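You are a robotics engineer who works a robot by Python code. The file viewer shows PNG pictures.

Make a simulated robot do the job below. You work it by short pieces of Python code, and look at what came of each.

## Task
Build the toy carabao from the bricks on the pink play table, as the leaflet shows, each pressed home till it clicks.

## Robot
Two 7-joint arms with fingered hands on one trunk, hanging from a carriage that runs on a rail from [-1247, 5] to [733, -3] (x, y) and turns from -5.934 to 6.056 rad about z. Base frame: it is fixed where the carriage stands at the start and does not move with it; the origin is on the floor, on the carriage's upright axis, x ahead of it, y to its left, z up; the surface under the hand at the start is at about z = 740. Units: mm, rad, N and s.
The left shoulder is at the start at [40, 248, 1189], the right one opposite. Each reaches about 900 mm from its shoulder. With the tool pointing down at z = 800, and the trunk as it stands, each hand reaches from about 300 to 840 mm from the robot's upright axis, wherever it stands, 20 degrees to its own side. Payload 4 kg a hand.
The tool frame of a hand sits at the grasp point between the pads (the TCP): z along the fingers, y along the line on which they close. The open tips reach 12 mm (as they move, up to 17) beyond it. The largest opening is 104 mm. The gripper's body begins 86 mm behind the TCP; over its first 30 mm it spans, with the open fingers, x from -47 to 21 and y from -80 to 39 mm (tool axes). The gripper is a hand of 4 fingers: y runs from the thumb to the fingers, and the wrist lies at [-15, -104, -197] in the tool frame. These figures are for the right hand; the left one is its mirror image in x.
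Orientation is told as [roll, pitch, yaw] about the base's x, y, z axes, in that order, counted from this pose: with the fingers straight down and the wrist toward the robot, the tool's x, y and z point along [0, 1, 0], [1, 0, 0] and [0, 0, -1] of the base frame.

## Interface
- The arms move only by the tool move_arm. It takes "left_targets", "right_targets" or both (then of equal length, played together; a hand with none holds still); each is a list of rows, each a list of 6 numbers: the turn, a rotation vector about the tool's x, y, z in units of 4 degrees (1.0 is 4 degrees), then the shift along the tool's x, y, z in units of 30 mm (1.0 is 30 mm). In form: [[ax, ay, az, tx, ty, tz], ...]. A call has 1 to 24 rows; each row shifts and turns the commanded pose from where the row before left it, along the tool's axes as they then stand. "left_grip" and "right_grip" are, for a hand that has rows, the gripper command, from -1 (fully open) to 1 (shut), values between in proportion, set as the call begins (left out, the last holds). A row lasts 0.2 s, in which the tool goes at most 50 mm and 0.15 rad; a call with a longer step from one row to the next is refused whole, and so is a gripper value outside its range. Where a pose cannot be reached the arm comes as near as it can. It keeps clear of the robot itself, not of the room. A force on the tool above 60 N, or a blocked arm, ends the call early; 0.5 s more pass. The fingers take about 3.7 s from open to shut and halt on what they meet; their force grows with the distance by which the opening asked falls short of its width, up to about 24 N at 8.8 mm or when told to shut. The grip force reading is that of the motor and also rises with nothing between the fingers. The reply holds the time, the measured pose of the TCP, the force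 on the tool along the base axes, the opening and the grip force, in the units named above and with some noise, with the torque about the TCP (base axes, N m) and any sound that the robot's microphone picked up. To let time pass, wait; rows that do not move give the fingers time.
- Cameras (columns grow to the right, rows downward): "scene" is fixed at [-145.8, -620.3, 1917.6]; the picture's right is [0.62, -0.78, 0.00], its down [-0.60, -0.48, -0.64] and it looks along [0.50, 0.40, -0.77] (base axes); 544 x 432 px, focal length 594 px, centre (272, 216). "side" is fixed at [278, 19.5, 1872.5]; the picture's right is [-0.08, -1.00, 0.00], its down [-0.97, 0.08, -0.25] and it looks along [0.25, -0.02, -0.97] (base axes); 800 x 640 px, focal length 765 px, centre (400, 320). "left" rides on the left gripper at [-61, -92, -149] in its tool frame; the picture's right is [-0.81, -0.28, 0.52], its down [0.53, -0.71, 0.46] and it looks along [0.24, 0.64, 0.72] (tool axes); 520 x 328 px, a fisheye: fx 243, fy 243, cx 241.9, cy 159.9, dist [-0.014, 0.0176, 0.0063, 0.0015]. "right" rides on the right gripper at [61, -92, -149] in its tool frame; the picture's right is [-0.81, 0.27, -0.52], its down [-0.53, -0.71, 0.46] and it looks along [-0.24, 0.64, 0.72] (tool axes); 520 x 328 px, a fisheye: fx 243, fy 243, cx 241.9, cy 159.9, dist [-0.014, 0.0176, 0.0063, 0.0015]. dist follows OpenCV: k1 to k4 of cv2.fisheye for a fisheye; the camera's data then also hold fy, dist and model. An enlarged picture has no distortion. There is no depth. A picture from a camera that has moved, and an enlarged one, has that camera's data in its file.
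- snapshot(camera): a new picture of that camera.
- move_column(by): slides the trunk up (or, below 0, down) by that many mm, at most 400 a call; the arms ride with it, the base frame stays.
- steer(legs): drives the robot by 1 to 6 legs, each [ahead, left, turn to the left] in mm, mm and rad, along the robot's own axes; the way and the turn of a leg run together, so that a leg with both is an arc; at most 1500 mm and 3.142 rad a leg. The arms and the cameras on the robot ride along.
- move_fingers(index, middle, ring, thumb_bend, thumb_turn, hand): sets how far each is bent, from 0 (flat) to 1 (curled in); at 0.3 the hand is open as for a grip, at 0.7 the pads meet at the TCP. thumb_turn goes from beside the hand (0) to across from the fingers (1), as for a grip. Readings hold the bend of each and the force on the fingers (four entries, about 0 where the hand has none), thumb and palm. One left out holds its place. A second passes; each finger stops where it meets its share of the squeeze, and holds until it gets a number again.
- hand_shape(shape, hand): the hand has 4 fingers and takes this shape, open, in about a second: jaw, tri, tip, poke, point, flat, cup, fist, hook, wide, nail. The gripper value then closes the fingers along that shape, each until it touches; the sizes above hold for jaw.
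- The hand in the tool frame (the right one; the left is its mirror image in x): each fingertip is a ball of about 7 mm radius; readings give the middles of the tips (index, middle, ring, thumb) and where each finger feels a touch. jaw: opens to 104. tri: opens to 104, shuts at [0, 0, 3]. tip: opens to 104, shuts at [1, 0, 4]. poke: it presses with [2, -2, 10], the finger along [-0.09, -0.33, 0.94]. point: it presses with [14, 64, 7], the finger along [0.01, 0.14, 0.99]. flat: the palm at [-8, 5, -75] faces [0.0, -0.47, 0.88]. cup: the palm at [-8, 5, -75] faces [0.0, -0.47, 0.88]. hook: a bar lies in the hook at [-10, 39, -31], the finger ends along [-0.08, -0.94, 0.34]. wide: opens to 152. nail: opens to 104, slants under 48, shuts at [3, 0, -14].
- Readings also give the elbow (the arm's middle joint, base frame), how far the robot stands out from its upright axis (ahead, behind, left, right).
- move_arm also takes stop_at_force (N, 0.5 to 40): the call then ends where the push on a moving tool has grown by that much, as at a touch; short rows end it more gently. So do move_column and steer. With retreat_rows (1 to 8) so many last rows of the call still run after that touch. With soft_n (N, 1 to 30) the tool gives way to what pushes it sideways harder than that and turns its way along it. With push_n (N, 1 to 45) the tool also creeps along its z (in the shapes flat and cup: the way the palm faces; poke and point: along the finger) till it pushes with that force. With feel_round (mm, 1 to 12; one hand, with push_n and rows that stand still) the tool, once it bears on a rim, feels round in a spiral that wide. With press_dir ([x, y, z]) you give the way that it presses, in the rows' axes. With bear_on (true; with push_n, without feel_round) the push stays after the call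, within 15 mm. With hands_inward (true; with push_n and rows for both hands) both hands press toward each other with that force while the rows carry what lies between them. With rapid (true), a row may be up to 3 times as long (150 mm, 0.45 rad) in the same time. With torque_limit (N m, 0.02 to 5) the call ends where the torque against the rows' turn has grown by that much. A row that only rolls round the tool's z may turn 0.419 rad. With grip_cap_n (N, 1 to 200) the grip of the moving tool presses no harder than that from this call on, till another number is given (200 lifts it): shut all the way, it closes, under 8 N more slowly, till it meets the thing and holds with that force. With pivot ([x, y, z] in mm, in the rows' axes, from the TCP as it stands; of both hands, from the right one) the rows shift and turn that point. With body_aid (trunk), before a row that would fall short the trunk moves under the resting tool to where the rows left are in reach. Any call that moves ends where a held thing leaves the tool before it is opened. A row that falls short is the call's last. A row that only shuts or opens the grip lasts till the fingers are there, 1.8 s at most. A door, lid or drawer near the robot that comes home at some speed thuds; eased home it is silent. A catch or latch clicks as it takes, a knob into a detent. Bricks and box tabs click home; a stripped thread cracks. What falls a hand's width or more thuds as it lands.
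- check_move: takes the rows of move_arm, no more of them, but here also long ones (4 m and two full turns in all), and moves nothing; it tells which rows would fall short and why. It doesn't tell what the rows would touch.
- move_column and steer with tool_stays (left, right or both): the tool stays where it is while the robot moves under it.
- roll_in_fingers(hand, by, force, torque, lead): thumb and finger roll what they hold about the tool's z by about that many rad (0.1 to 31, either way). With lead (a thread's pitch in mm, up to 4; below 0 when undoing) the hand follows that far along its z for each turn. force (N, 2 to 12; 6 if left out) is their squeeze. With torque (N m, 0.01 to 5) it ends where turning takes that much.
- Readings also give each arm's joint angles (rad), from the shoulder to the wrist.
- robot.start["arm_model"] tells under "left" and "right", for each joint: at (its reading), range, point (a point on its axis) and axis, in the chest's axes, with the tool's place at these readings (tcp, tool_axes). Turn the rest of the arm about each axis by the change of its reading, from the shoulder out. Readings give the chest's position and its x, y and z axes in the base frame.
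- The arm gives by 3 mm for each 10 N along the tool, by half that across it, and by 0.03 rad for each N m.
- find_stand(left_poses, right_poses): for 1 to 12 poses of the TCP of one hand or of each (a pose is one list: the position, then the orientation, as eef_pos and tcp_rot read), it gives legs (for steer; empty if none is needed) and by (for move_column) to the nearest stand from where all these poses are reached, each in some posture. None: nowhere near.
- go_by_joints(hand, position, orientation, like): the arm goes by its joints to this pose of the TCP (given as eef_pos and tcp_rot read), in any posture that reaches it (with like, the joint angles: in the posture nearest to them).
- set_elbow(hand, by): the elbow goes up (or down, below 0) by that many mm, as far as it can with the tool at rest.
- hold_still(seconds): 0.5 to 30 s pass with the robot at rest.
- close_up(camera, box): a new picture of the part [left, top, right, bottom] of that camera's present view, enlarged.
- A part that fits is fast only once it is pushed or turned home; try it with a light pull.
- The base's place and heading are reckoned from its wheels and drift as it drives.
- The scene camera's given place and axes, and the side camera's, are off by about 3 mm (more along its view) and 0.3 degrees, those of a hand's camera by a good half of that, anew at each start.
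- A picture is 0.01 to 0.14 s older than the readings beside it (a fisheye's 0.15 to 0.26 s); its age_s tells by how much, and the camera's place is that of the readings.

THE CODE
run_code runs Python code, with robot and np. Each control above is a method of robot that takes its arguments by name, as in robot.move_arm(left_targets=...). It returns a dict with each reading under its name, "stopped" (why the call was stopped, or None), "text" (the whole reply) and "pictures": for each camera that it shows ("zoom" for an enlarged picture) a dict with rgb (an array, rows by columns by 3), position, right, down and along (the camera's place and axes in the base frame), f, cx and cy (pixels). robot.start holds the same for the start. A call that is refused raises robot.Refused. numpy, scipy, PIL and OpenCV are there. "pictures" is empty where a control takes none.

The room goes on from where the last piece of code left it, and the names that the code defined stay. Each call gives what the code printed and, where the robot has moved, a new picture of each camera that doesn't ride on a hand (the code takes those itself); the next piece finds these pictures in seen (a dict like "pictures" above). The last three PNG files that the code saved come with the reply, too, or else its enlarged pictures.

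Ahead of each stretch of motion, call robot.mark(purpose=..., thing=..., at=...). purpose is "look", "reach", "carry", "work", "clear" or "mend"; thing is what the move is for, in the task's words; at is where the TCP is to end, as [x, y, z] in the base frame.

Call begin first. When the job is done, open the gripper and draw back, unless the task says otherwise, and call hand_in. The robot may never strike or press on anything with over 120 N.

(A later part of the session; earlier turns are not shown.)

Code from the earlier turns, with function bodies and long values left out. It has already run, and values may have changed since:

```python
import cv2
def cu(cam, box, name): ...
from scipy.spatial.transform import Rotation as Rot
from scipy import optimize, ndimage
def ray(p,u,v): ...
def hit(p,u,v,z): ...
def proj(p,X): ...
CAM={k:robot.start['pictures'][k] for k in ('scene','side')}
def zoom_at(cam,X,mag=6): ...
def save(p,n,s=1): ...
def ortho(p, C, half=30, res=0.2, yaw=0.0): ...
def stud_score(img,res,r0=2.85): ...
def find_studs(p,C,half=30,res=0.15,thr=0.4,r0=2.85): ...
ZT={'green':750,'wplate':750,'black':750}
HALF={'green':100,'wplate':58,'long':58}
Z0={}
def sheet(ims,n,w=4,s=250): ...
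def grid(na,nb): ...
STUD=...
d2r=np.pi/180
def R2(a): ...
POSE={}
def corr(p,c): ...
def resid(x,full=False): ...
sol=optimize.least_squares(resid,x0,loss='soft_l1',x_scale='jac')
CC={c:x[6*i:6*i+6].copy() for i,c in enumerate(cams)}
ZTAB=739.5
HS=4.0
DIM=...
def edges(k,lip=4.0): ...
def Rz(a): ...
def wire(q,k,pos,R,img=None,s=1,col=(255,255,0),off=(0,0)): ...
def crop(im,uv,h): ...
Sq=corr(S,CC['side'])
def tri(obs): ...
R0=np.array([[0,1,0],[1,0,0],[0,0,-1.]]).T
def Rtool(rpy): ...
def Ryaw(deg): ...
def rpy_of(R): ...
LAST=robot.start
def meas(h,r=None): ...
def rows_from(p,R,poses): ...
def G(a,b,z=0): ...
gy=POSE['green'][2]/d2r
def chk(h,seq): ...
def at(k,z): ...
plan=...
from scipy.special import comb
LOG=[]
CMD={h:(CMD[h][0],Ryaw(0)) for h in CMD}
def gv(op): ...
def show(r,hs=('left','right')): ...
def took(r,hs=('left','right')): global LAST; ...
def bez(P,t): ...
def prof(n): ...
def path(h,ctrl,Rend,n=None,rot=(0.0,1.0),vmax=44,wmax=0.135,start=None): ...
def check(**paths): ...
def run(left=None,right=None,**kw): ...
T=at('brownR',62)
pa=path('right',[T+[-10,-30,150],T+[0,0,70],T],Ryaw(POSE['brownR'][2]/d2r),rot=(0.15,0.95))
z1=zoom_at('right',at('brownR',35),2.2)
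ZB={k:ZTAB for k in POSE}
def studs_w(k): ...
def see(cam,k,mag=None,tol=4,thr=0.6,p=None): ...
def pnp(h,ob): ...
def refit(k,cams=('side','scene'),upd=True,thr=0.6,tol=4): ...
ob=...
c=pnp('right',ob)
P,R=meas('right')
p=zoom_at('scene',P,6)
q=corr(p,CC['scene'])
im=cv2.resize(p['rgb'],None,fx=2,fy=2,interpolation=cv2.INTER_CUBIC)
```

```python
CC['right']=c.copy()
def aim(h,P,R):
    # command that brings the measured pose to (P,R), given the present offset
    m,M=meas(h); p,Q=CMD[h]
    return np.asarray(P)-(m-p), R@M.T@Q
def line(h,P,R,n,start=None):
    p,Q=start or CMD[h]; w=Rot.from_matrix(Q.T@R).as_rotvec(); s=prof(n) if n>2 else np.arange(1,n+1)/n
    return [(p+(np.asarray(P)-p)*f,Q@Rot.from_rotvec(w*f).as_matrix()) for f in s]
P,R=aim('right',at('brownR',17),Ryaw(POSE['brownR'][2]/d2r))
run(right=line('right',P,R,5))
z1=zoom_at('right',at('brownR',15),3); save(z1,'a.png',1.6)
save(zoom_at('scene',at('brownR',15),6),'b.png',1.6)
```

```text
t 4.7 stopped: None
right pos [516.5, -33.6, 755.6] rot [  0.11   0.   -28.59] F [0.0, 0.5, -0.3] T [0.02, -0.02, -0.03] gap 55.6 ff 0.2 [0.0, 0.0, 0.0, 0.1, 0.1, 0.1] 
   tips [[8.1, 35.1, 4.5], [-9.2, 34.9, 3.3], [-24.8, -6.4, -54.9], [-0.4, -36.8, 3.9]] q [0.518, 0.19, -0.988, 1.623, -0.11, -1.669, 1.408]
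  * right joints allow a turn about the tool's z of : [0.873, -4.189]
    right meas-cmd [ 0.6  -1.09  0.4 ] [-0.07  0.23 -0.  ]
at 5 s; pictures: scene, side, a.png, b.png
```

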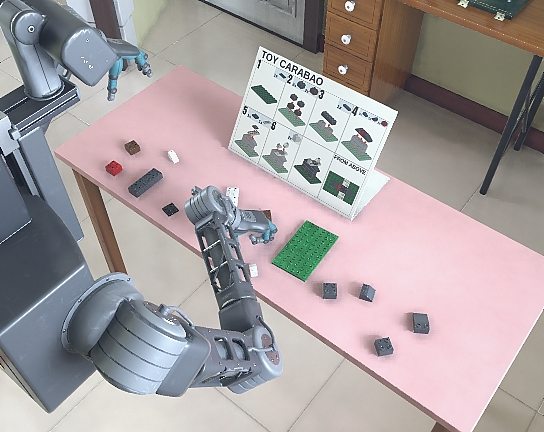

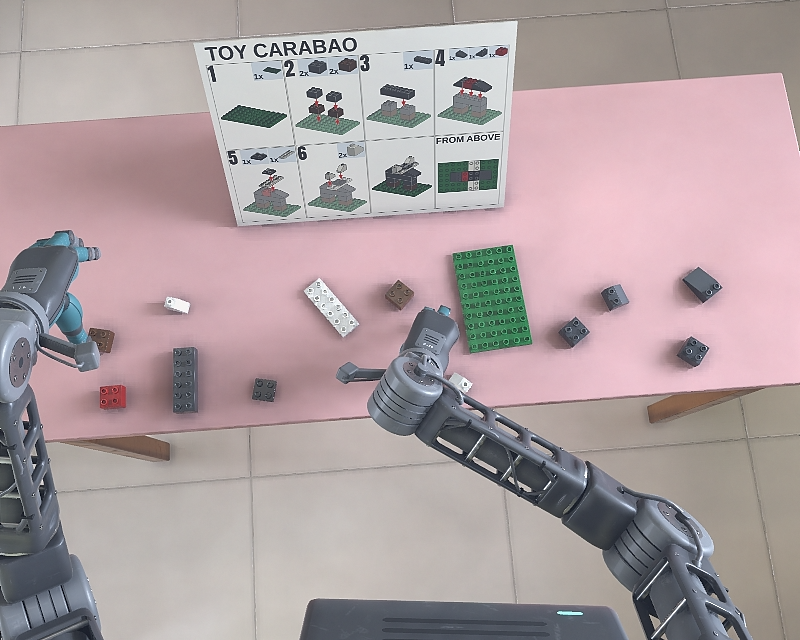

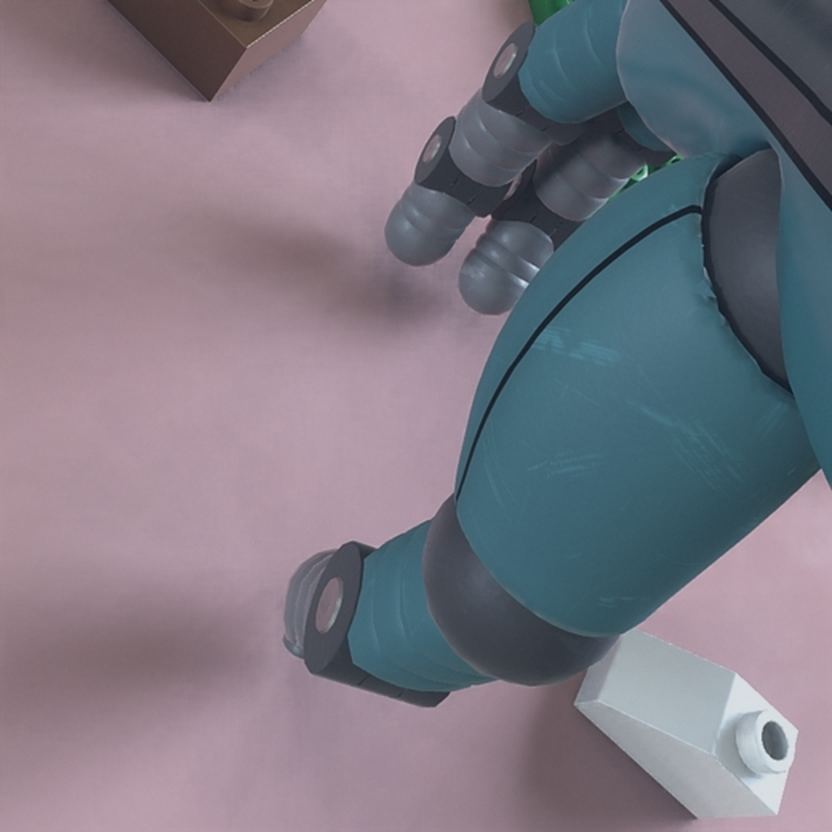

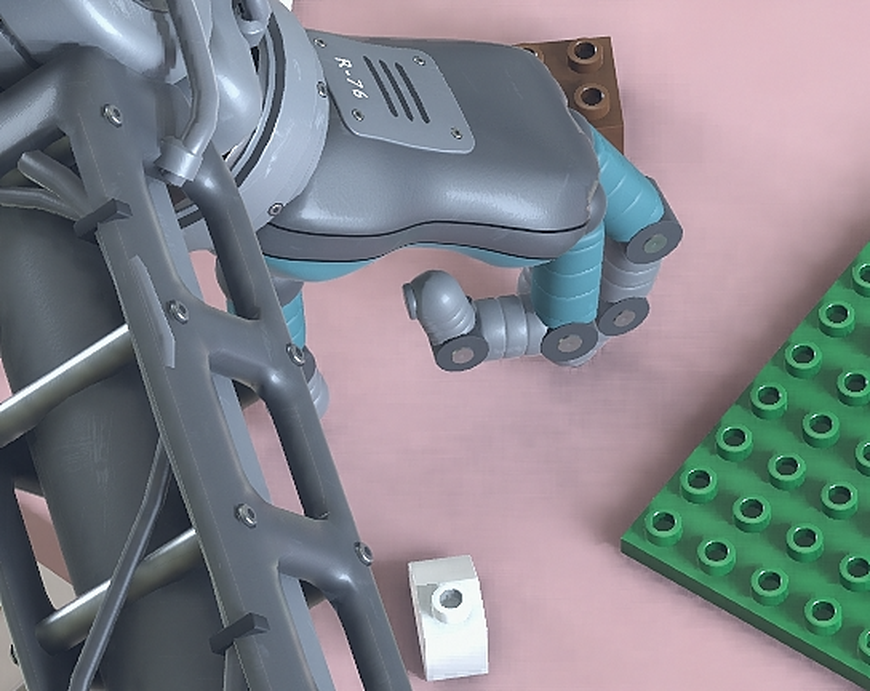

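```python
print(LAST['text'])
def relocate(k,C,cam='side',thr=0.6):
    C=np.r_[C[:2],ZTAB+DIM[k][2]+HS]; p=zoom_at(cam,C,5.5); o,im=find_studs(corr(p,CC[cam]),C,HALF.get(k,32),0.15,thr)
    B=np.array([a[0][:2] for a in o]); best=None
    for y in np.arange(-180,180,0.5)*d2r:
        W=STUD[k]@R2(y).T; c0=B.mean(0)-W.mean(0); e=np.linalg.norm((W+c0)[:,None]-B[None],axis=2).min(0).mean()+1e-3*abs(y)
        if best is None or e<best[0]: best=(e,np.r_[c0,y])
    print(k,len(B),'err',round(best[0],2),best[1][:2],best[1][2]/d2r); POSE[k]=best[1]; return im
save(relocate('brownR',hit(Sq,400,294,760)),'a.png')
for k in POSE: refit(k,cams=('side',),upd=(k=='brownR'))
print(POSE['brownR'][:2],POSE['brownR'][2]/d2r)
```

```text
clock: 4.7
left_eef_pos: [541.0, 353.1, 1032.2]
left_tcp_rot: [0.002, -0.001, -0.003]
left_ft_force: [-0.3, 0.5, -0.1]
left_wrist_torque: [0.0, 0.0, -0.01]
left_finger_gap: 103.9
left_finger_force: 0.1
left_shape: jaw
left_bend: [0.3, 0.3, 0.3, 0.3, 0.97]
left_finger forces: [0.0, 0.0, 0.0, 0.0, 0.1, 0.1]
left_fingertips: [[-6.2, 58.3, 3.8], [10.8, 58.7, 4.3], [27.7, 60.3, -0.8], [0.6, -59.1, 1.7]]
left_joint angles: [0.534, 0.552, 0.044, 2.002, 0.576, -1.847, 0.194]
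left_elbow: [207.1, 419.9, 968.1]
right_eef_pos: [516.5, -33.6, 755.6]
right_tcp_rot: [0.002, 0.0, -0.499]
right_ft_force: [0.0, 0.5, -0.3]
right_wrist_torque: [0.02, -0.02, -0.03]
right_finger_gap: 55.6
right_finger_force: 0.2
right_shape: tri
right_bend: [0.48, 0.49, 0.95, 0.48, 1.0]
right_finger forces: [0.0, 0.0, 0.0, 0.1, 0.1, 0.1]
right_fingertips: [[8.1, 35.1, 4.5], [-9.2, 34.9, 3.3], [-24.8, -6.4, -54.9], [-0.4, -36.8, 3.9]]
right_joint angles: [0.518, 0.19, -0.988, 1.623, -0.11, -1.669, 1.408]
right_elbow: [213.5, -281.5, 918.2]
right joints allow a turn about the tool's z of: [0.873, -4.189]
trunk travel left (down, up): [-311.0, 452.0]
robot x, y, heading: [3.2, 1.2, 0.001]
stands out: [618.0, 94.0, 492.0, 358.0]
chest position: [-0.3, 1.0, 1189.6]
chest axes: [[1.0, 0.0, 0.0001], [0.0, 1.0, 0.0], [-0.0001, 0.0, 1.0]]
brownR 4 err 0.03 [602.25  -6.29] -45.0
  green side 60 [ 0.01 -0.  ]
green change [ 0.01 -0.  ] 0.01
  brownR side 4 [-0.01 -0.01]
brownR change [-0.01 -0.01] 0.16
  wsR side 1 [-0.06  0.01]
wsR change [-0.06  0.01] 0.0
  wplate side 12 [0. 0.]
wplate change [0. 0.] -0.03
black not seen
  long side 12 [0.06 0.03]
long change [0.06 0.03] -0.05
  red side 4 [-0.    0.03]
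red change [-0.    0.03] 0.0
  brownL side 3 [0.05 0.04]
brownL change [0.06 0.05] -0.16
  wsL side 1 [0.03 0.01]
wsL change [0.03 0.01] 0.0
  grey1 side 4 [ 0.   -0.02]
grey1 change [ 0.   -0.02] 0.04
  slope3 side 2 [0. 0.]
slope3 change [0. 0.] -0.0
  grey2 side 4 [-0.   -0.02]
grey2 change [-0.   -0.02] -0.05
  slope2 side 2 [-0.01 -0.01]
slope2 change [ 0.01 -0.01] 0.09
[602.24  -6.29] -44.84069313660091
at 5 s; pictures: a.png
```

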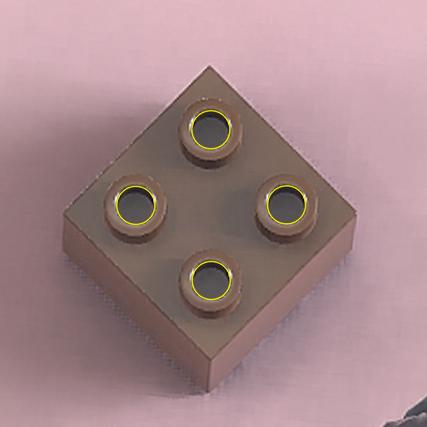

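```python
robot.mark(purpose='mend',thing='brown 2x2 brick',at=at('brownR',17).tolist())
P,R=aim('right',at('brownR',17),Ryaw(POSE['brownR'][2]/d2r)); p0=CMD['right'][0]
pa=path('right',[p0+[5,0,50],P+[-15,-5,65],P+[0,0,65],P+[0,0,35],P],R,rot=(0.05,0.65),vmax=30)
print(np.array([a[0]-P for a in pa]))
if check(right=pa): run(right=pa)
z1=zoom_at('right',at('brownR',15),3); save(z1,'a.png',1.6)
save(zoom_at('scene',at('brownR',15),6),'b.png',1.6)
```

```text
[[-84.8  -27.18   4.94]
 [-75.14 -24.54  25.32]
 [-54.73 -18.11  43.52]
 [-29.72  -9.92  53.38]
 [ -5.76  -1.93  45.04]
 [ -0.26  -0.09  19.44]
 [ -0.    -0.     3.66]
 [  0.     0.     0.  ]]
check: 8 rows; every row is in reach
t 6.7 stopped: None
right pos [601.0, -6.8, 756.2] rot [  0.17  -0.11 -44.92] F [0.4, -0.3, 0.9] T [0.02, 0.03, -0.01] gap 55.6 ff 0.1 [0.0, 0.0, 0.0, 0.0, 0.0, 0.0] 
   tips [[8.1, 35.1, 4.5], [-9.2, 34.9, 3.3], [-24.8, -6.4, -54.9], [-0.4, -36.8, 3.9]] q [0.846, -0.019, -1.131, 1.075, 0.096, -1.639, 1.707]
  * right joints allow a turn about the tool's z of : [0.698, -2.618]
    right meas-cmd [-0.64 -1.6   0.1 ] [ 0.04  0.04 -0.08]
at 7 s; pictures: scene, side, a.png, b.png
```

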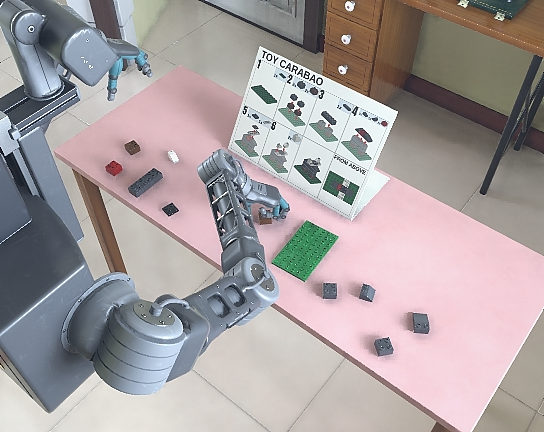

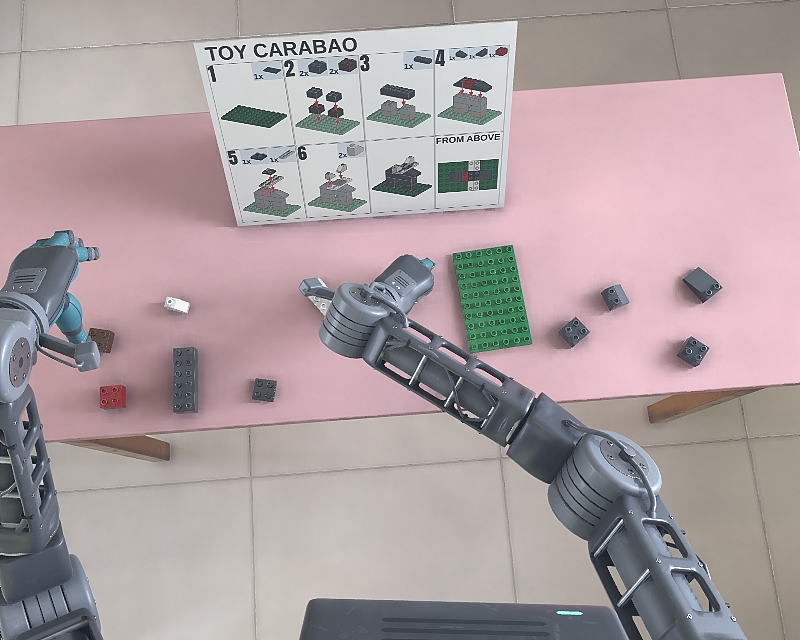

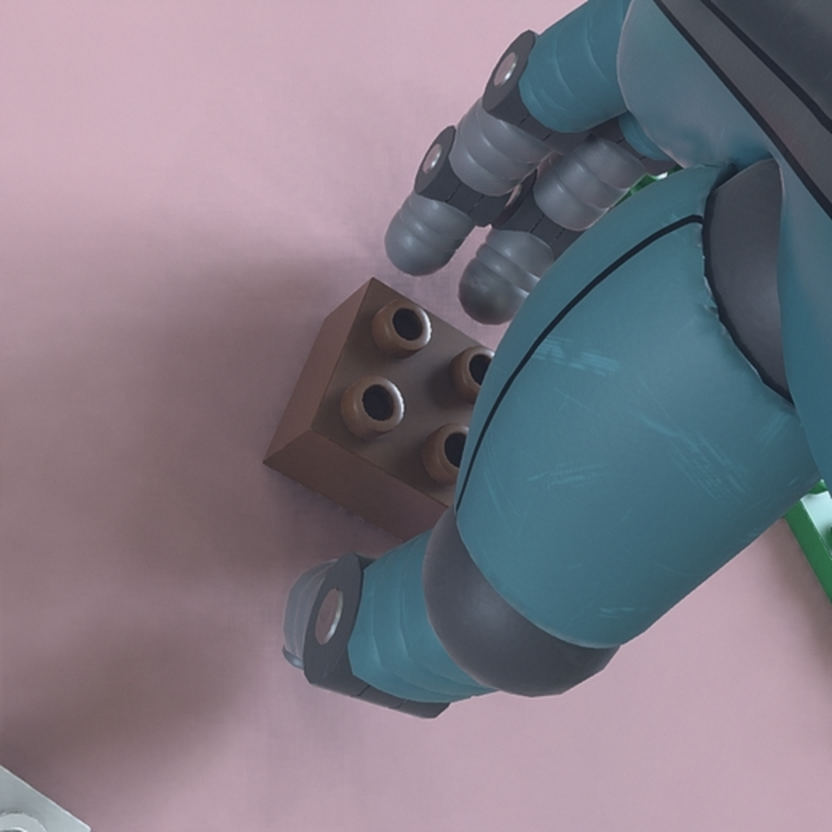

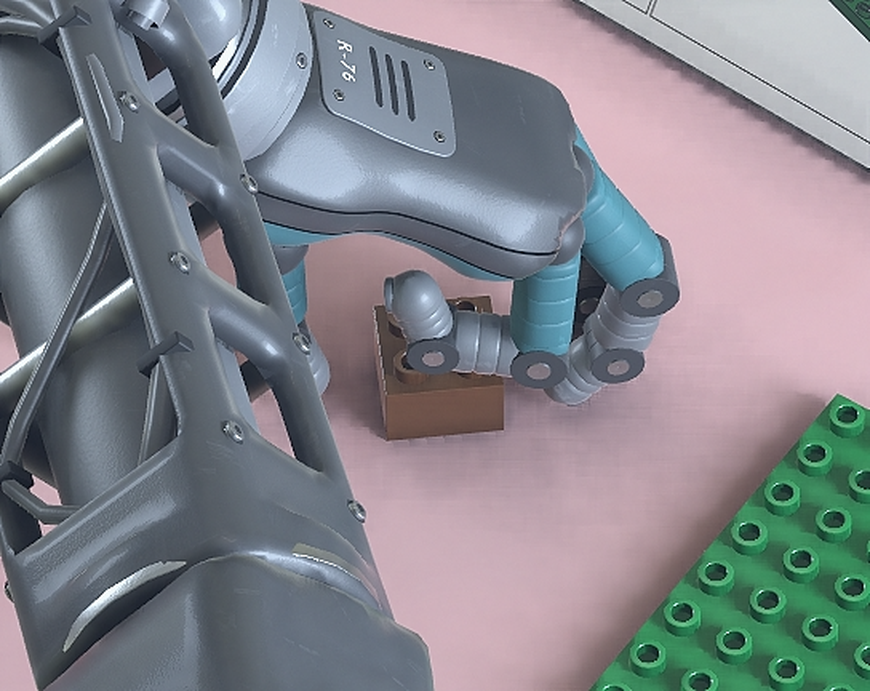

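```python
o,_=see('right','brownR'); print([a[4] for a in o])
run(right=[CMD['right']],right_grip=1.0)
o,_=see('right','brownR'); print([a[4] for a in o])
z1=zoom_at('right',at('brownR',15),4); save(wire(corr(z1,CC['right']),'brownR',at('brownR',0),Rz(POSE['brownR'][2]),s=2),'a.png')
z2=zoom_at('scene',at('brownR',15),6); save(wire(corr(z2,CC['scene']),'brownR',at('brownR',0),Rz(POSE['brownR'][2]),s=2),'b.png')
```

```text
[array([ 0.45, -1.1 ,  0.  ]), array([ 0.34, -1.04,  0.  ])]
t 8.8 stopped: None
right pos [601.0, -6.8, 756.2] rot [  0.17  -0.11 -44.92] F [0.2, 0.7, -0.5] T [-0.02, -0.01, 0.02] gap 21.9 ff 24.2 [11.8, 11.5, 0.0, 0.0, 23.2, 0.0] 
   tips [[8.9, 17.9, 4.2], [-8.3, 17.5, 4.2], [-25.0, -7.0, -61.0], [0.0, -23.1, 2.2]] q [0.845, -0.019, -1.129, 1.075, 0.094, -1.639, 1.705]
  * left_mean force : [-0.07, 0.04, 0.02]
  * right_mean force : [-0.14, 0.03, 0.06]
  * right_touch : [[8.8, 13.2, 4.0], [-8.9, 14.5, 4.1], None, [-0.4, -18.3, 3.0]]
  * right joints allow a turn about the tool's z of : [0.698, -2.618]
    right meas-cmd [-0.64 -1.6   0.1 ] [ 0.04  0.04 -0.08]
[array([-0.83,  1.  ,  0.  ]), array([-0.95,  1.17,  0.  ])]
at 9 s; pictures: scene, side, a.png, b.png
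```

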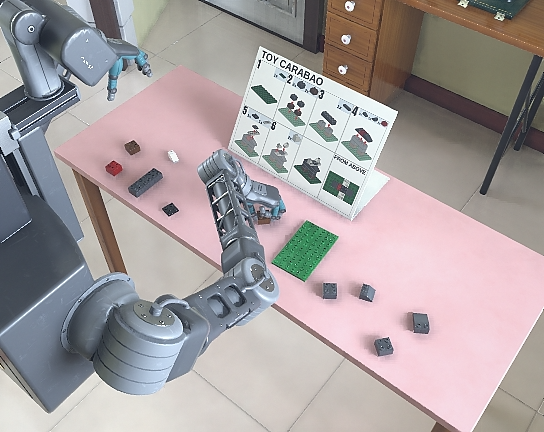

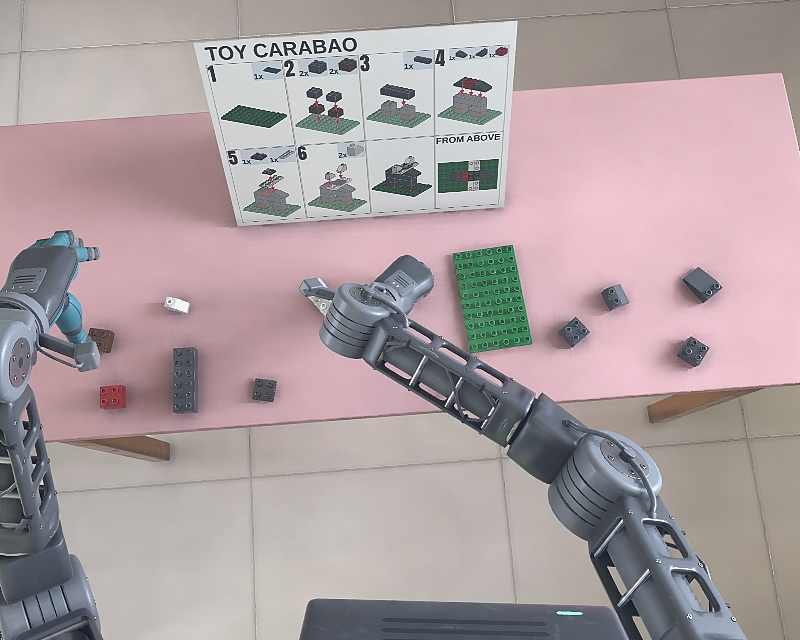

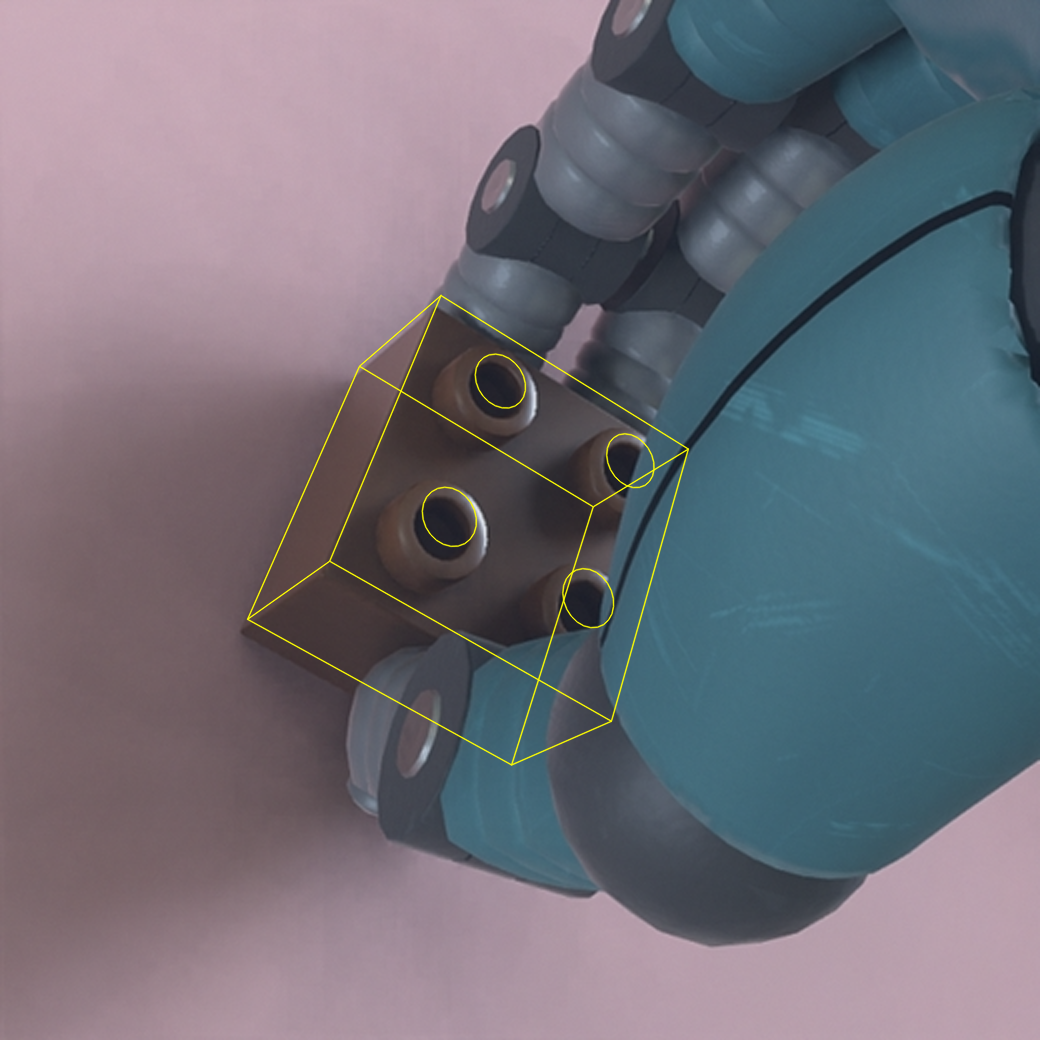

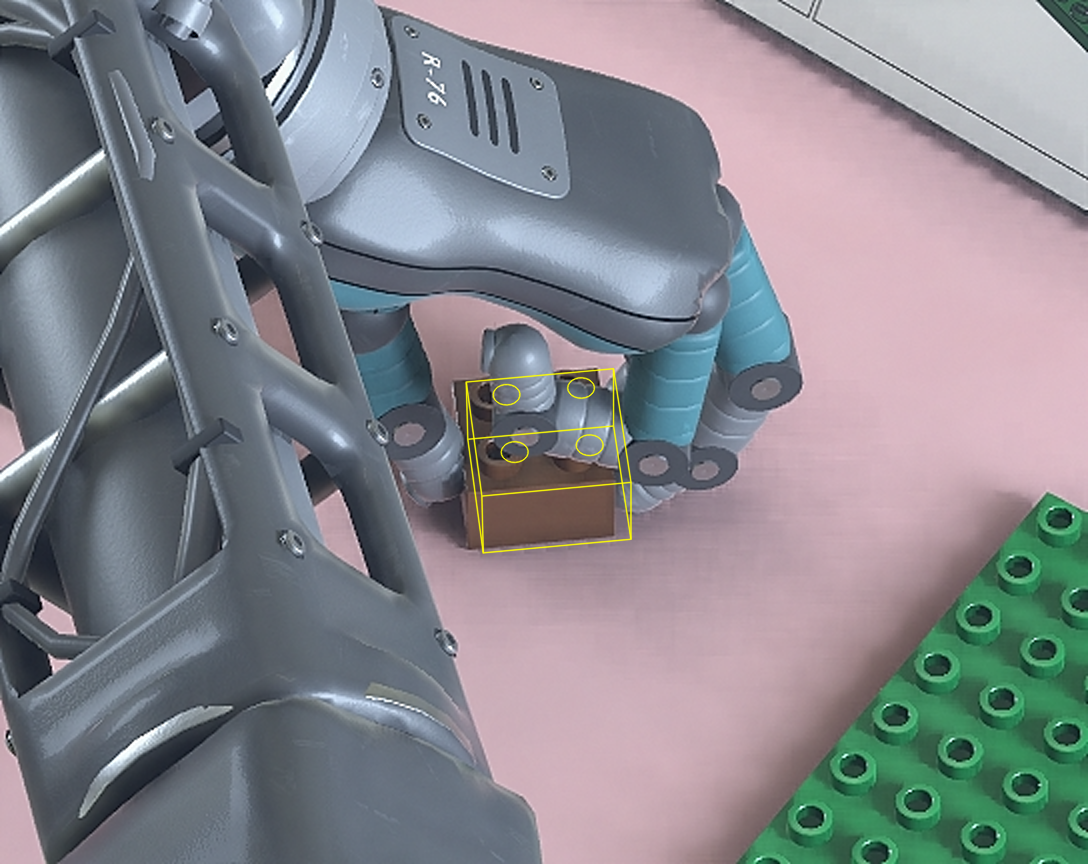

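```python
OFF={'right':np.array([0.5,-1.4,0.5]),'left':np.zeros(3)}
Rt=Ryaw(gy); P=G(32,0,6.4+4+6+16.7)-Rt@np.array([1.2,-2.5,0])
robot.mark(purpose='carry',thing='brown 2x2 brick',at=(P-[0,0,10]).tolist())
P=P-OFF['right']; p0=CMD['right'][0]
pa=path('right',[p0+[0,0,55],P+[0,20,45],P+[0,0,25],P],Rt,rot=(0.08,0.92),vmax=36)
if check(right=pa): run(right=pa)
p=robot.snapshot(camera='right')['pictures']['right']; save(p,'a.png',2)
save(zoom_at('scene',G(32,0,20),6),'b.png',1.6)
```

```text
check: 11 rows; every row is in reach
t 11.5 stopped: None
right pos [622.1, -143.6, 772.6] rot [0.11 0.11 4.01] F [0.8, 0.5, -1.1] T [-0.02, -0.03, 0.01] gap 21.7 ff 23.8 [12.0, 11.2, 0.0, 0.0, 23.2, 0.0] 
   tips [[8.9, 17.9, 4.2], [-8.3, 17.5, 4.2], [-25.8, -5.0, -66.0], [0.7, -22.1, 3.5]] q [0.805, 0.572, -1.094, 1.518, 0.48, -1.079, 0.859]
  * right_touch : [[9.8, 14.3, 3.9], [-7.9, 13.9, 4.2], None, [1.2, -17.7, 2.8]]
  * right joints allow a turn about the tool's z of : [1.92, -1.92]
    right meas-cmd [0.47 0.65 0.5 ] [0.11 0.12 0.07]
at 12 s; pictures: scene, side, a.png, b.png
```

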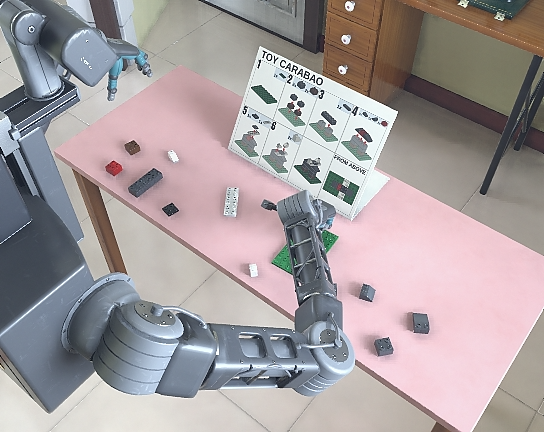

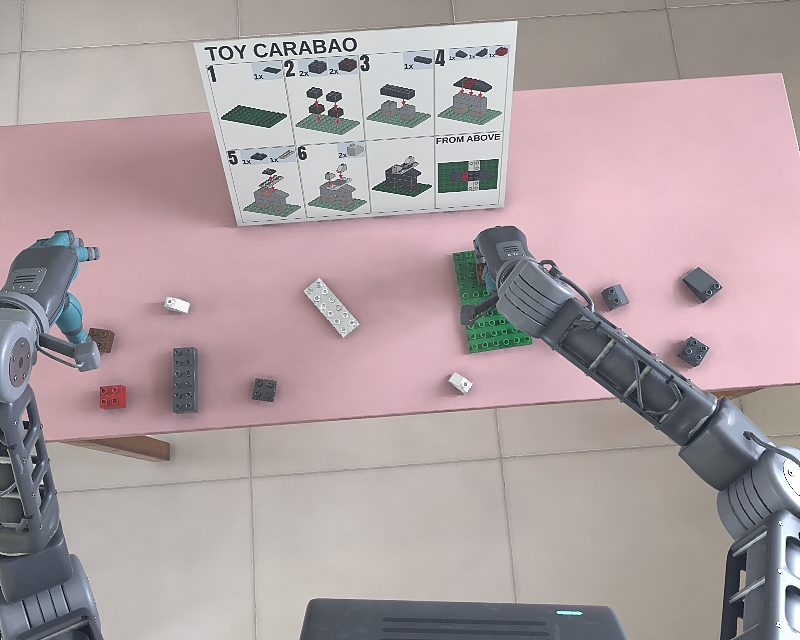

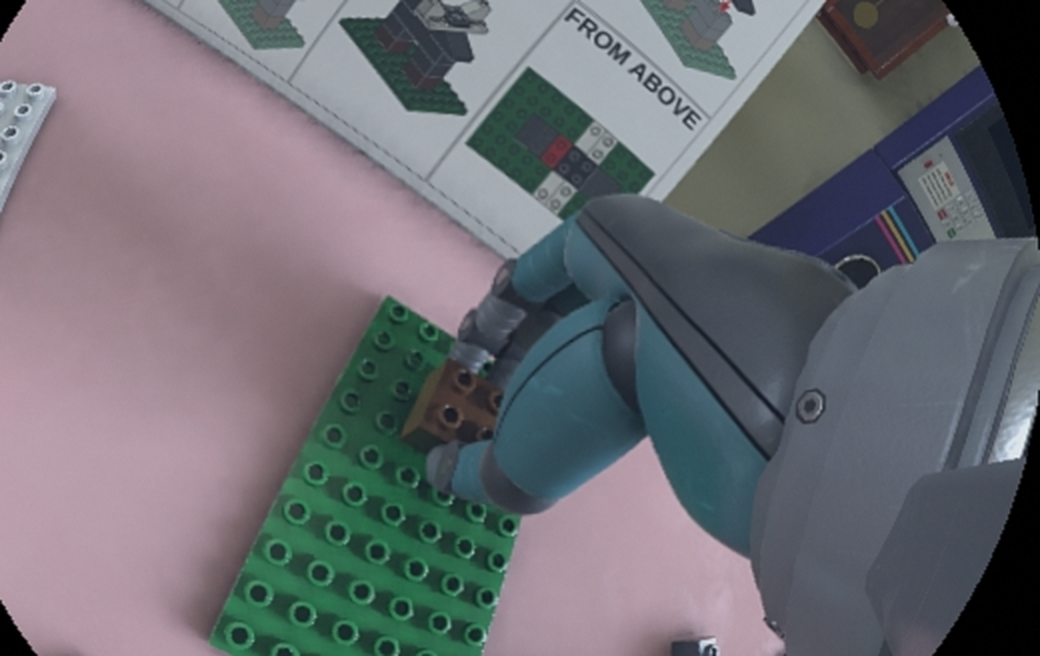

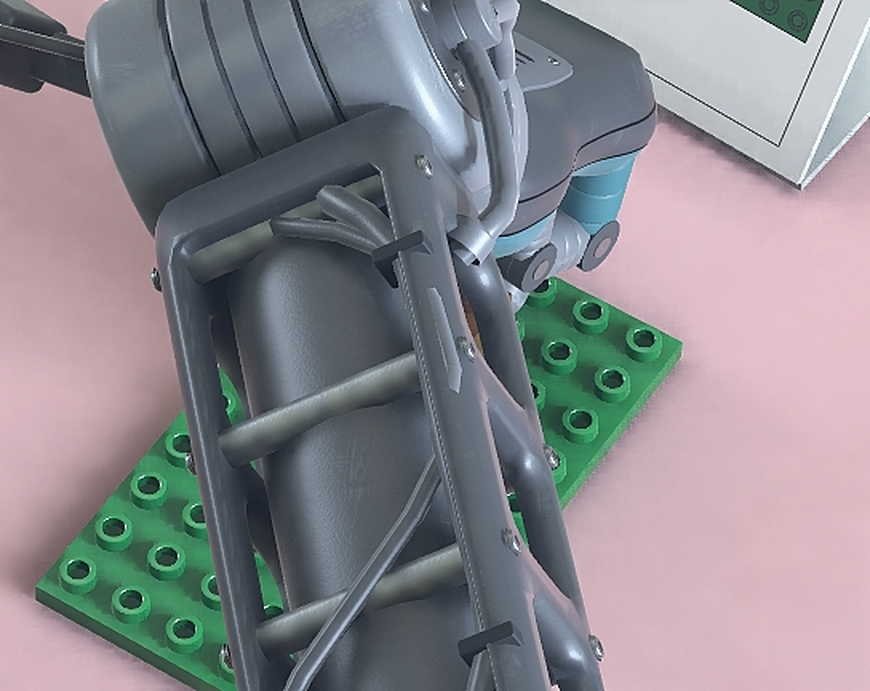

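```python
MP={'gap':0.1,'hs':4.0,'rh':2.85,'ro':4.7,'lip':6.0}
def model_pts(k,mp=None,step=1.0):
    mp=mp or MP; a,b,h=DIM[k]; a0=a/2; a=a/2-mp['gap']; b0=b/2; b=b/2-mp['gap']
    sl=k.startswith(('slope','ws'))
    pf=lambda a,lip:np.array([(-a,0),(a,0),(a,lip),(-a0+16,h),(-a,h)] if sl else [(-a,0),(a,0),(a,h),(-a,h)],float)
    pr=pf(a,mp['lip']); pn=pf(a0,6.0)
    n=len(pr); N=[]
    for i in range(n):
        d=pr[(i+1)%n]-pr[i]; d/=np.linalg.norm(d); N.append(np.array([d[1],0,-d[0]]))
    X=[];T=[];N1=[];N2=[];K=[]
    def seg(p,q,n1,n2,L):
        p=np.array(p);q=np.array(q); m=max(2,int(L/step)-1)
        for t in (np.arange(m)+1)/(m+1): X.append(p+(q-p)*t);T.append((q-p)/np.linalg.norm(q-p));N1.append(n1);N2.append(n2);K.append(0)
    for i in range(n):
        (u,w),(u2,w2)=pr[i],pr[(i+1)%n]; L=np.linalg.norm(pn[(i+1)%n]-pn[i])
        for s in(-1,1): seg((u,s*b,w),(u2,s*b,w2),N[i],np.array([0,s,0]),L)
        seg((u,-b,w),(u,b,w),N[i],N[i-1],2*b0)
    for st in STUD[k]:
        for t in np.arange(24)*np.pi/12:
            X.append(np.r_[st+mp['rh']*np.array([np.cos(t),np.sin(t)]),h+mp['hs']]);T.append([-np.sin(t),np.cos(t),0]);N1.append([0,0,1]);N2.append([0,0,1]);K.append(1)
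    return [np.array(v,float) for v in(X,T,N1,N2,K)]
def prep(q,X):
    sc=q['f']/((X-q['position'])@q['along'])
    L=np.log(q['rgb'].astype(np.float32)+20); L=cv2.GaussianBlur(L,(0,0),max(0.7,0.1*sc))
    return sc,cv2.Sobel(L,cv2.CV_32F,1,0)/8,cv2.Sobel(L,cv2.CV_32F,0,1)/8
def match(q,pre,M,pos,R,win,gmin):
    X,T,N1,N2,K=M; sc,gx,gy_=pre; W=pos+X@R.T; V=q['position']-W; V/=np.linalg.norm(V,axis=1)[:,None]
    c1=(N1@R.T*V).sum(1); c2=(N2@R.T*V).sum(1)
    vis=np.where(np.maximum(c1,c2)>0.1)[0]
    uv=proj(q,W[vis]); t=proj(q,W[vis]+0.01*T[vis]@R.T)-uv; t/=np.linalg.norm(t,axis=1)[:,None]; nn=np.c_[-t[:,1],t[:,0]]
    hole=K[vis]==1
    out=proj(q,W[vis]+0.01*np.cross(T[vis],[0,0,1])@R.T)-uv; nn[hole]*=np.sign((out*nn).sum(1))[hole,None]
    s=np.arange(-win*sc-1,win*sc+1.01,0.25); S_=(uv[:,None]+s[None,:,None]*nn[:,None]-0.5).astype(np.float32)
    a=cv2.remap(gx,S_[...,0],S_[...,1],cv2.INTER_CUBIC); b=cv2.remap(gy_,S_[...,0],S_[...,1],cv2.INTER_CUBIC)
    gn=a*nn[:,0,None,None]+b*nn[:,1,None,None]; gt=a*t[:,0,None,None]+b*t[:,1,None,None]
    m=np.linalg.norm(gn,axis=2); mt=np.linalg.norm(gt,axis=2); m=ndimage.gaussian_filter1d(m,1.5,axis=1)
    pk=np.zeros_like(m,bool); pk[:,1:-1]=(m[:,1:-1]>m[:,:-2])&(m[:,1:-1]>=m[:,2:]); pk&=(m>gmin)&(mt<0.4*m)
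    pk[hole]&=gn[hole].sum(2)>0
    w=pk*np.minimum(m,6*gmin)*np.exp(-(s/sc/win)**2*1.5)[None]
    j=w.argmax(1); ok=w.max(1)>0
    return vis[ok],(uv+s[j,None]*nn)[ok],nn[ok],np.minimum(m[np.arange(len(j)),j]/(3*gmin),1)[ok],len(vis)
def efit(k,views,pos,R,sig=(3,3,2,3,3,4),wins=(2.5,1.8,1.2,0.8,0.5,0.35,0.3),gmin=0.012,out='a.png',verbose=True):
    M=model_pts(k); pos0=np.array(pos,float); R00=R.copy(); x=np.zeros(6); pres=[prep(q,pos0) for q in views]; cz=np.array([0,0,DIM[k][2]/2])
    def pose(x):
        Rn=Rot.from_rotvec(x[3:]*d2r).as_matrix()@R00; return pos0+R00@cz+x[:3]-Rn@cz,Rn
    for win in wins:
      for rep in range(2):
        ms=[match(q,pre,M,*pose(x),win,gmin) for q,pre in zip(views,pres)]; fs=max(0.07,win/5)
        def f(x):
            p_,R_=pose(x); r=[]
            for q,pre,(i,uv,nn,w,_) in zip(views,pres,ms):
                e=((proj(q,p_+M[0][i]@R_.T)-uv)*nn).sum(1)/pre[0]/fs; r.append(np.sign(e)*np.sqrt(np.log1p(e*e)*w)*0.5)
            return np.r_[np.concatenate(r),x/np.array(sig)]
        s=optimize.least_squares(f,x); x=s.x
    p_,R_=pose(x); sd=np.sqrt(np.diag(np.linalg.inv(s.jac.T@s.jac))); ims=[]; inl=[]
    for q,pre,(i,uv,nn,w,nv) in zip(views,pres,ms):
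        e=((proj(q,p_+M[0][i]@R_.T)-uv)*nn).sum(1)/pre[0]; inl.append((int((abs(e)<0.15).sum()),nv))
        if out:
            sc=560/(max(DIM[k])+30)/pre[0]; im=cv2.resize((255*(q['rgb']/255.)**0.7).astype(np.uint8),None,fx=sc,fy=sc,interpolation=cv2.INTER_CUBIC)
            W=p_+M[0]@R_.T; V=q['position']-W; vis=np.maximum((M[2]@R_.T*V).sum(1),(M[3]@R_.T*V).sum(1))>0
            for a in proj(q,W[vis])*sc-0.5: cv2.circle(im,(int(a[0]*16),int(a[1]*16)),14,(255,0,0),-1,cv2.LINE_AA,4)
            for a in uv[abs(e)<0.15]*sc-0.5: cv2.circle(im,(int(a[0]*16),int(a[1]*16)),16,(255,255,0),-1,cv2.LINE_AA,4)
            ims.append(('',crop(im,np.clip(proj(q,p_+R_@cz)*sc,0,[im.shape[1],im.shape[0]]),300)))
    if out: sheet(ims,out,min(2,len(ims)),600)
    if verbose: print('fit',k,'dx',x,'sd',sd,'inliers',inl)
    return p_,R_,sum(a for a,b in inl)
# test on resting bricks
for k,cs in(('grey1',('right','scene')),('red',('left','side','scene')),('slope3',('side','scene')),('wsR',('right','side','scene')),('wsL',('left','side','scene')),('black',('left','side','scene'))):
    C0={'side':CC['side'],'scene':CC['scene'],'right':sol.x[12:18],'left':sol.x[18:24]}
    p_,R_,_=efit(k,[corr(Z0[c_,k],C0[c_]) for c_ in cs],at(k,0),Rz(POSE[k][2]),wins=(1,0.6,0.4,0.3),out=None)
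    print('    ',p_,Rot.from_matrix(R_).as_euler('xyz')/d2r)
def handcal(h,keys=('green',),tol=5):
    ob=[]
    for k in keys:
        if k=='green':
            for a in(-45,35): ob+=see(h,k,tol=tol,thr=0.62,p=zoom_at(h,G(a,0,10),2.2))[0]
        else: ob+=see(h,k,tol=tol)[0]
    return pnp(h,ob)
c=handcal('right'); m,Mr=meas('right')
pos=m+Mr@np.array([1.2,-2.5,16.7])
vh=corr(zoom_at('right',pos+[0,0,10],4),c); vs=corr(zoom_at('side',pos+[0,0,10],6),CC['side'])
p_,R_,_=efit('brownR',[vh],pos,Rz(gy*d2r),out=None); print(p_-G(32,0,6.4),Rot.from_matrix(R_).as_euler('xyz')/d2r)
p_,R_,_=efit('brownR',[vh,vs],pos,Rz(gy*d2r)); print(p_-G(32,0,6.4),Rot.from_matrix(R_).as_euler('xyz')/d2r)
```

```text
fit grey1 dx [ 0.03  0.24 -0.33  0.25  0.61  0.09] sd [0.03 0.03 0.05 0.13 0.12 0.08] inliers [(154, 287), (180, 287)]
     [ 522.62 -263.39  739.17] [ 0.56  0.35 35.73]
fit red dx [ 0.06  0.17  0.17  0.74 -0.37  0.01] sd [0.02 0.03 0.05 0.09 0.08 0.06] inliers [(78, 287), (224, 336), (154, 336)]
     [480.85 428.93 739.67] [ 0.74 -0.38  0.83]
fit slope3 dx [ 0.09  0.21  0.14  0.89 -0.28 -0.38] sd [0.03 0.02 0.06 0.09 0.08 0.05] inliers [(146, 307), (155, 356)]
     [ 582.54 -469.71  739.64] [ 0.6  -0.71 32.54]
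fit wsR dx [ 0.    0.16  0.31  0.32 -0.62  0.35] sd [0.03 0.02 0.07 0.11 0.11 0.07] inliers [(96, 188), (132, 191), (105, 188)]
     [460.66 -84.58 739.81] [-0.24 -0.66 47.35]
fit wsL dx [ 0.1   0.11 -0.29 -0.75  0.09 -1.1 ] sd [0.03 0.02 0.07 0.15 0.11 0.08] inliers [(112, 211), (103, 211), (106, 211)]
     [614.65 332.19 739.21] [   0.13   -0.74 -107.1 ]
fit black dx [-0.01 -0.14  0.31 -1.52  0.52 -0.01] sd [0.02 0.02 0.04 0.13 0.17 0.07] inliers [(64, 261), (147, 297), (170, 297)]
     [473.94 205.78 739.81] [ -1.6    0.18 -12.4 ]
pnp right 78 c [ 3.04 -0.01  3.95  0.05 -0.03  0.05] rms 0.061
fit brownR dx [ 0.76  0.04 -1.12  0.1   0.34 -1.07] sd [0.13 0.05 0.2  0.11 0.13 0.08] inliers [(199, 336)]
[0.64 2.13 8.89] [0.12 0.34 2.87]
fit brownR dx [-0.52  0.64  0.65  0.14  1.2  -1.19] sd [0.07 0.03 0.11 0.1  0.16 0.08] inliers [(129, 336), (106, 336)]
[-0.79  2.74 10.66] [0.21 1.19 2.76]
at 12 s; pictures: a.png
```

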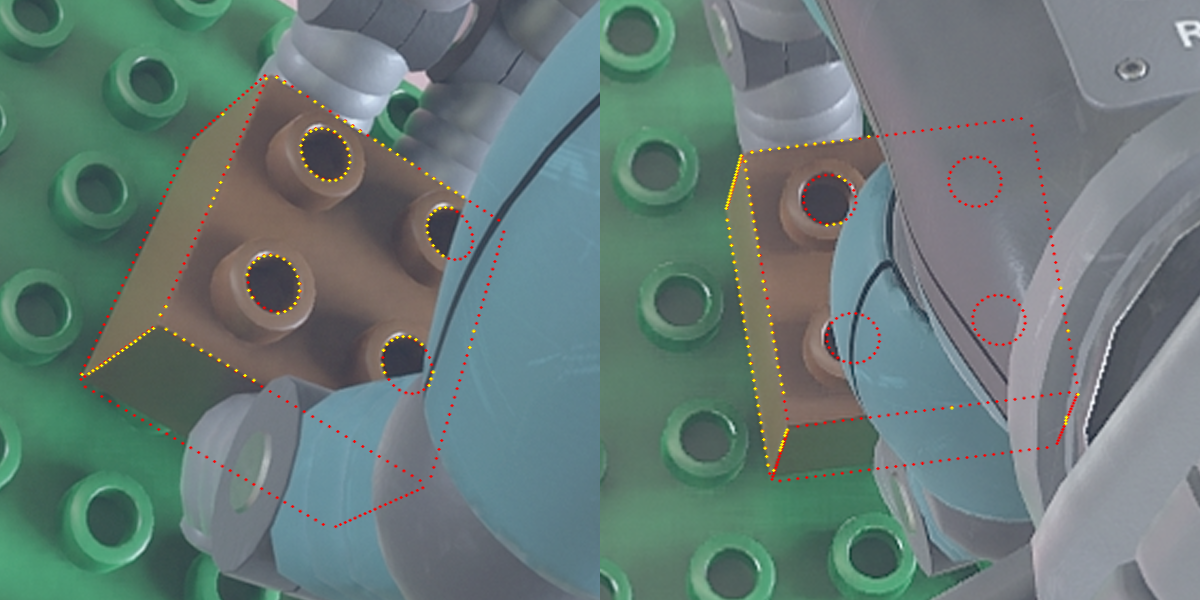

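```python
C0={'side':CC['side'],'scene':CC['scene'],'right':sol.x[12:18],'left':sol.x[18:24]}
sets=[('grey1',('right','scene')),('grey2',('right','scene')),('red',('left','side','scene')),('long',('left','side','scene')),('slope3',('side','scene')),('slope2',('scene',)),('wsR',('right','side','scene')),('black',('left','side','scene')),('wplate',('right','side','scene')),('green',('right','side'))]
data=[(k,corr(Z0[c_,k],C0[c_])) for k,cs in sets for c_ in cs]; data=[(k,q,prep(q,at(k,10))) for k,q in data]
keys=['gap','hs','rh','lip']; xv=np.array([MP[k] for k in keys]+[762.7,749.88])
def org(k,xv): return np.r_[POSE[k][:2],(xv[5] if k in ZT else xv[4])-xv[1]-DIM[k][2]]
for win in(1,0.7,0.5,0.4):
    mp=dict(zip(keys,xv)); ms=[match(q,pre,model_pts(k,mp),org(k,xv),Rz(POSE[k][2]),win,0.012) for k,q,pre in data]
    def f(xv):
        mp=dict(zip(keys,xv)); r=[]; Ms={k:model_pts(k,mp)[0] for k,_ in sets}
        for (k,q,pre),(i,uv,nn,w,_) in zip(data,ms): r.append(((proj(q,org(k,xv)+Ms[k][i]@Rz(POSE[k][2]).T)-uv)*nn).sum(1)/pre[0])
        return np.concatenate(r)
    s_=optimize.least_squares(f,xv,loss='cauchy',f_scale=0.12); xv=s_.x; print(xv,np.median(abs(s_.fun)))
for hs in(3.6,4.0,4.3,4.5,4.7):
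  for gap in(0.1,0.2):
    MP.update(hs=hs,gap=gap,rh=xv[2]); p_,R_,n=efit('brownR',[vh],pos,Rz(gy*d2r),out=None,verbose=False); print(hs,gap,n,p_-G(32,0,6.4),Rot.from_matrix(R_).as_euler('xyz')/d2r)
```

```text
[  0.28   4.08   2.88   6.95 762.75 749.94] 0.10219545986628831
[  0.29   4.07   2.87   6.97 762.75 749.97] 0.1181450458585879
[  0.3    4.06   2.87   6.97 762.75 749.95] 0.11912404906380662
[  0.3    4.05   2.88   6.95 762.75 749.93] 0.09515504956929217
3.6 0.1 169 [-0.24  2.37 10.05] [0.1  1.   2.68]
3.6 0.2 178 [-0.24  2.57 10.54] [0.19 0.42 2.82]
4.0 0.1 208 [0.55 2.15 9.01] [0.11 0.37 2.85]
4.0 0.2 208 [0.24 2.38 9.6 ] [0.16 0.2  2.89]
4.3 0.1 196 [0.86 2.06 8.56] [0.04 0.05 2.9 ]
4.3 0.2 203 [0.53 2.28 9.16] [ 0.02 -0.14  2.96]
4.5 0.1 190 [1.   2.02 8.43] [-0.12 -0.48  2.95]
4.5 0.2 192 [0.66 2.25 9.  ] [-0.09 -0.5   2.97]
4.7 0.1 186 [1.13 1.99 8.31] [-0.24 -0.86  2.98]
4.7 0.2 185 [0.83 2.19 8.76] [-0.16 -0.82  3.02]
at 12 s; pictures: none, as the robot has not moved
```

```python
MP.update(gap=0.3,hs=4.02,rh=2.88,lip=6.95)
p_,R_,n=efit('brownR',[vh],pos,Rz(gy*d2r),out=None); print(n,p_-G(32,0,6.4),Rot.from_matrix(R_).as_euler('xyz')/d2r)
p_,R_,n=efit('brownR',[vh,vs],p_,R_,wins=(0.8,0.5,0.35,0.3)); print(n,p_-G(32,0,6.4),Rot.from_matrix(R_).as_euler('xyz')/d2r)
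for k,cs in(('grey1',('right','scene')),('slope3',('side','scene')),('wsR',('right','side','scene')),('wsL',('left','side','scene')),('black',('left','side','scene'))):
    a_,b_,_=efit(k,[corr(Z0[c_,k],C0[c_]) for c_ in cs],at(k,0),Rz(POSE[k][2]),wins=(1,0.6,0.4,0.3),out=None)
    print('    ',a_,Rot.from_matrix(b_).as_euler('xyz')/d2r)
    if k.startswith('ws'): POSE[k]=np.r_[a_[:2],Rot.from_matrix(b_).as_euler('xyz')[2]]
```

```text
fit brownR dx [-0.03  0.51  0.18  0.18  0.13 -1.01] sd [0.11 0.04 0.17 0.1  0.12 0.08] inliers [(210, 336)]
210 [-0.12  2.62 10.19] [0.19 0.12 2.93]
fit brownR dx [-0.12  0.22  0.21  0.45 -0.    0.12] sd [0.06 0.03 0.1  0.1  0.1  0.08] inliers [(153, 336), (105, 336)]
258 [-0.24  2.92 10.4 ] [0.64 0.1  3.05]
fit grey1 dx [ 0.31  0.3  -0.56  0.5  -0.05  0.16] sd [0.03 0.02 0.04 0.11 0.1  0.06] inliers [(245, 287), (220, 287)]
     [ 523.01 -263.28  738.94] [ 0.38 -0.33 35.8 ]
fit slope3 dx [-0.01  0.09  0.01 -0.03 -0.15  0.07] sd [0.02 0.01 0.04 0.08 0.07 0.05] inliers [(238, 307), (223, 356)]
     [ 582.42 -469.98  739.51] [-0.11 -0.11 32.99]
fit wsR dx [ 0.09  0.06 -0.04  0.18 -0.22  0.34] sd [0.02 0.02 0.05 0.1  0.1  0.08] inliers [(98, 188), (107, 191), (130, 188)]
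     [460.67 -84.7  739.46] [-0.04 -0.28 47.34]
fit wsL dx [-0.12  0.1  -0.05 -0.21  0.19 -0.96] sd [0.03 0.04 0.07 0.19 0.11 0.08] inliers [(31, 211), (177, 211), (144, 211)]
     [614.41 332.26 739.45] [  -0.12   -0.26 -106.96]
fit black dx [ 0.03  0.02  0.04 -0.3   0.06  0.01] sd [0.02 0.02 0.04 0.14 0.13 0.07] inliers [(82, 261), (158, 297), (225, 297)]
     [474.01 206.01 739.54] [ -0.31  -0.   -12.38]
at 12 s; pictures: a.png
```

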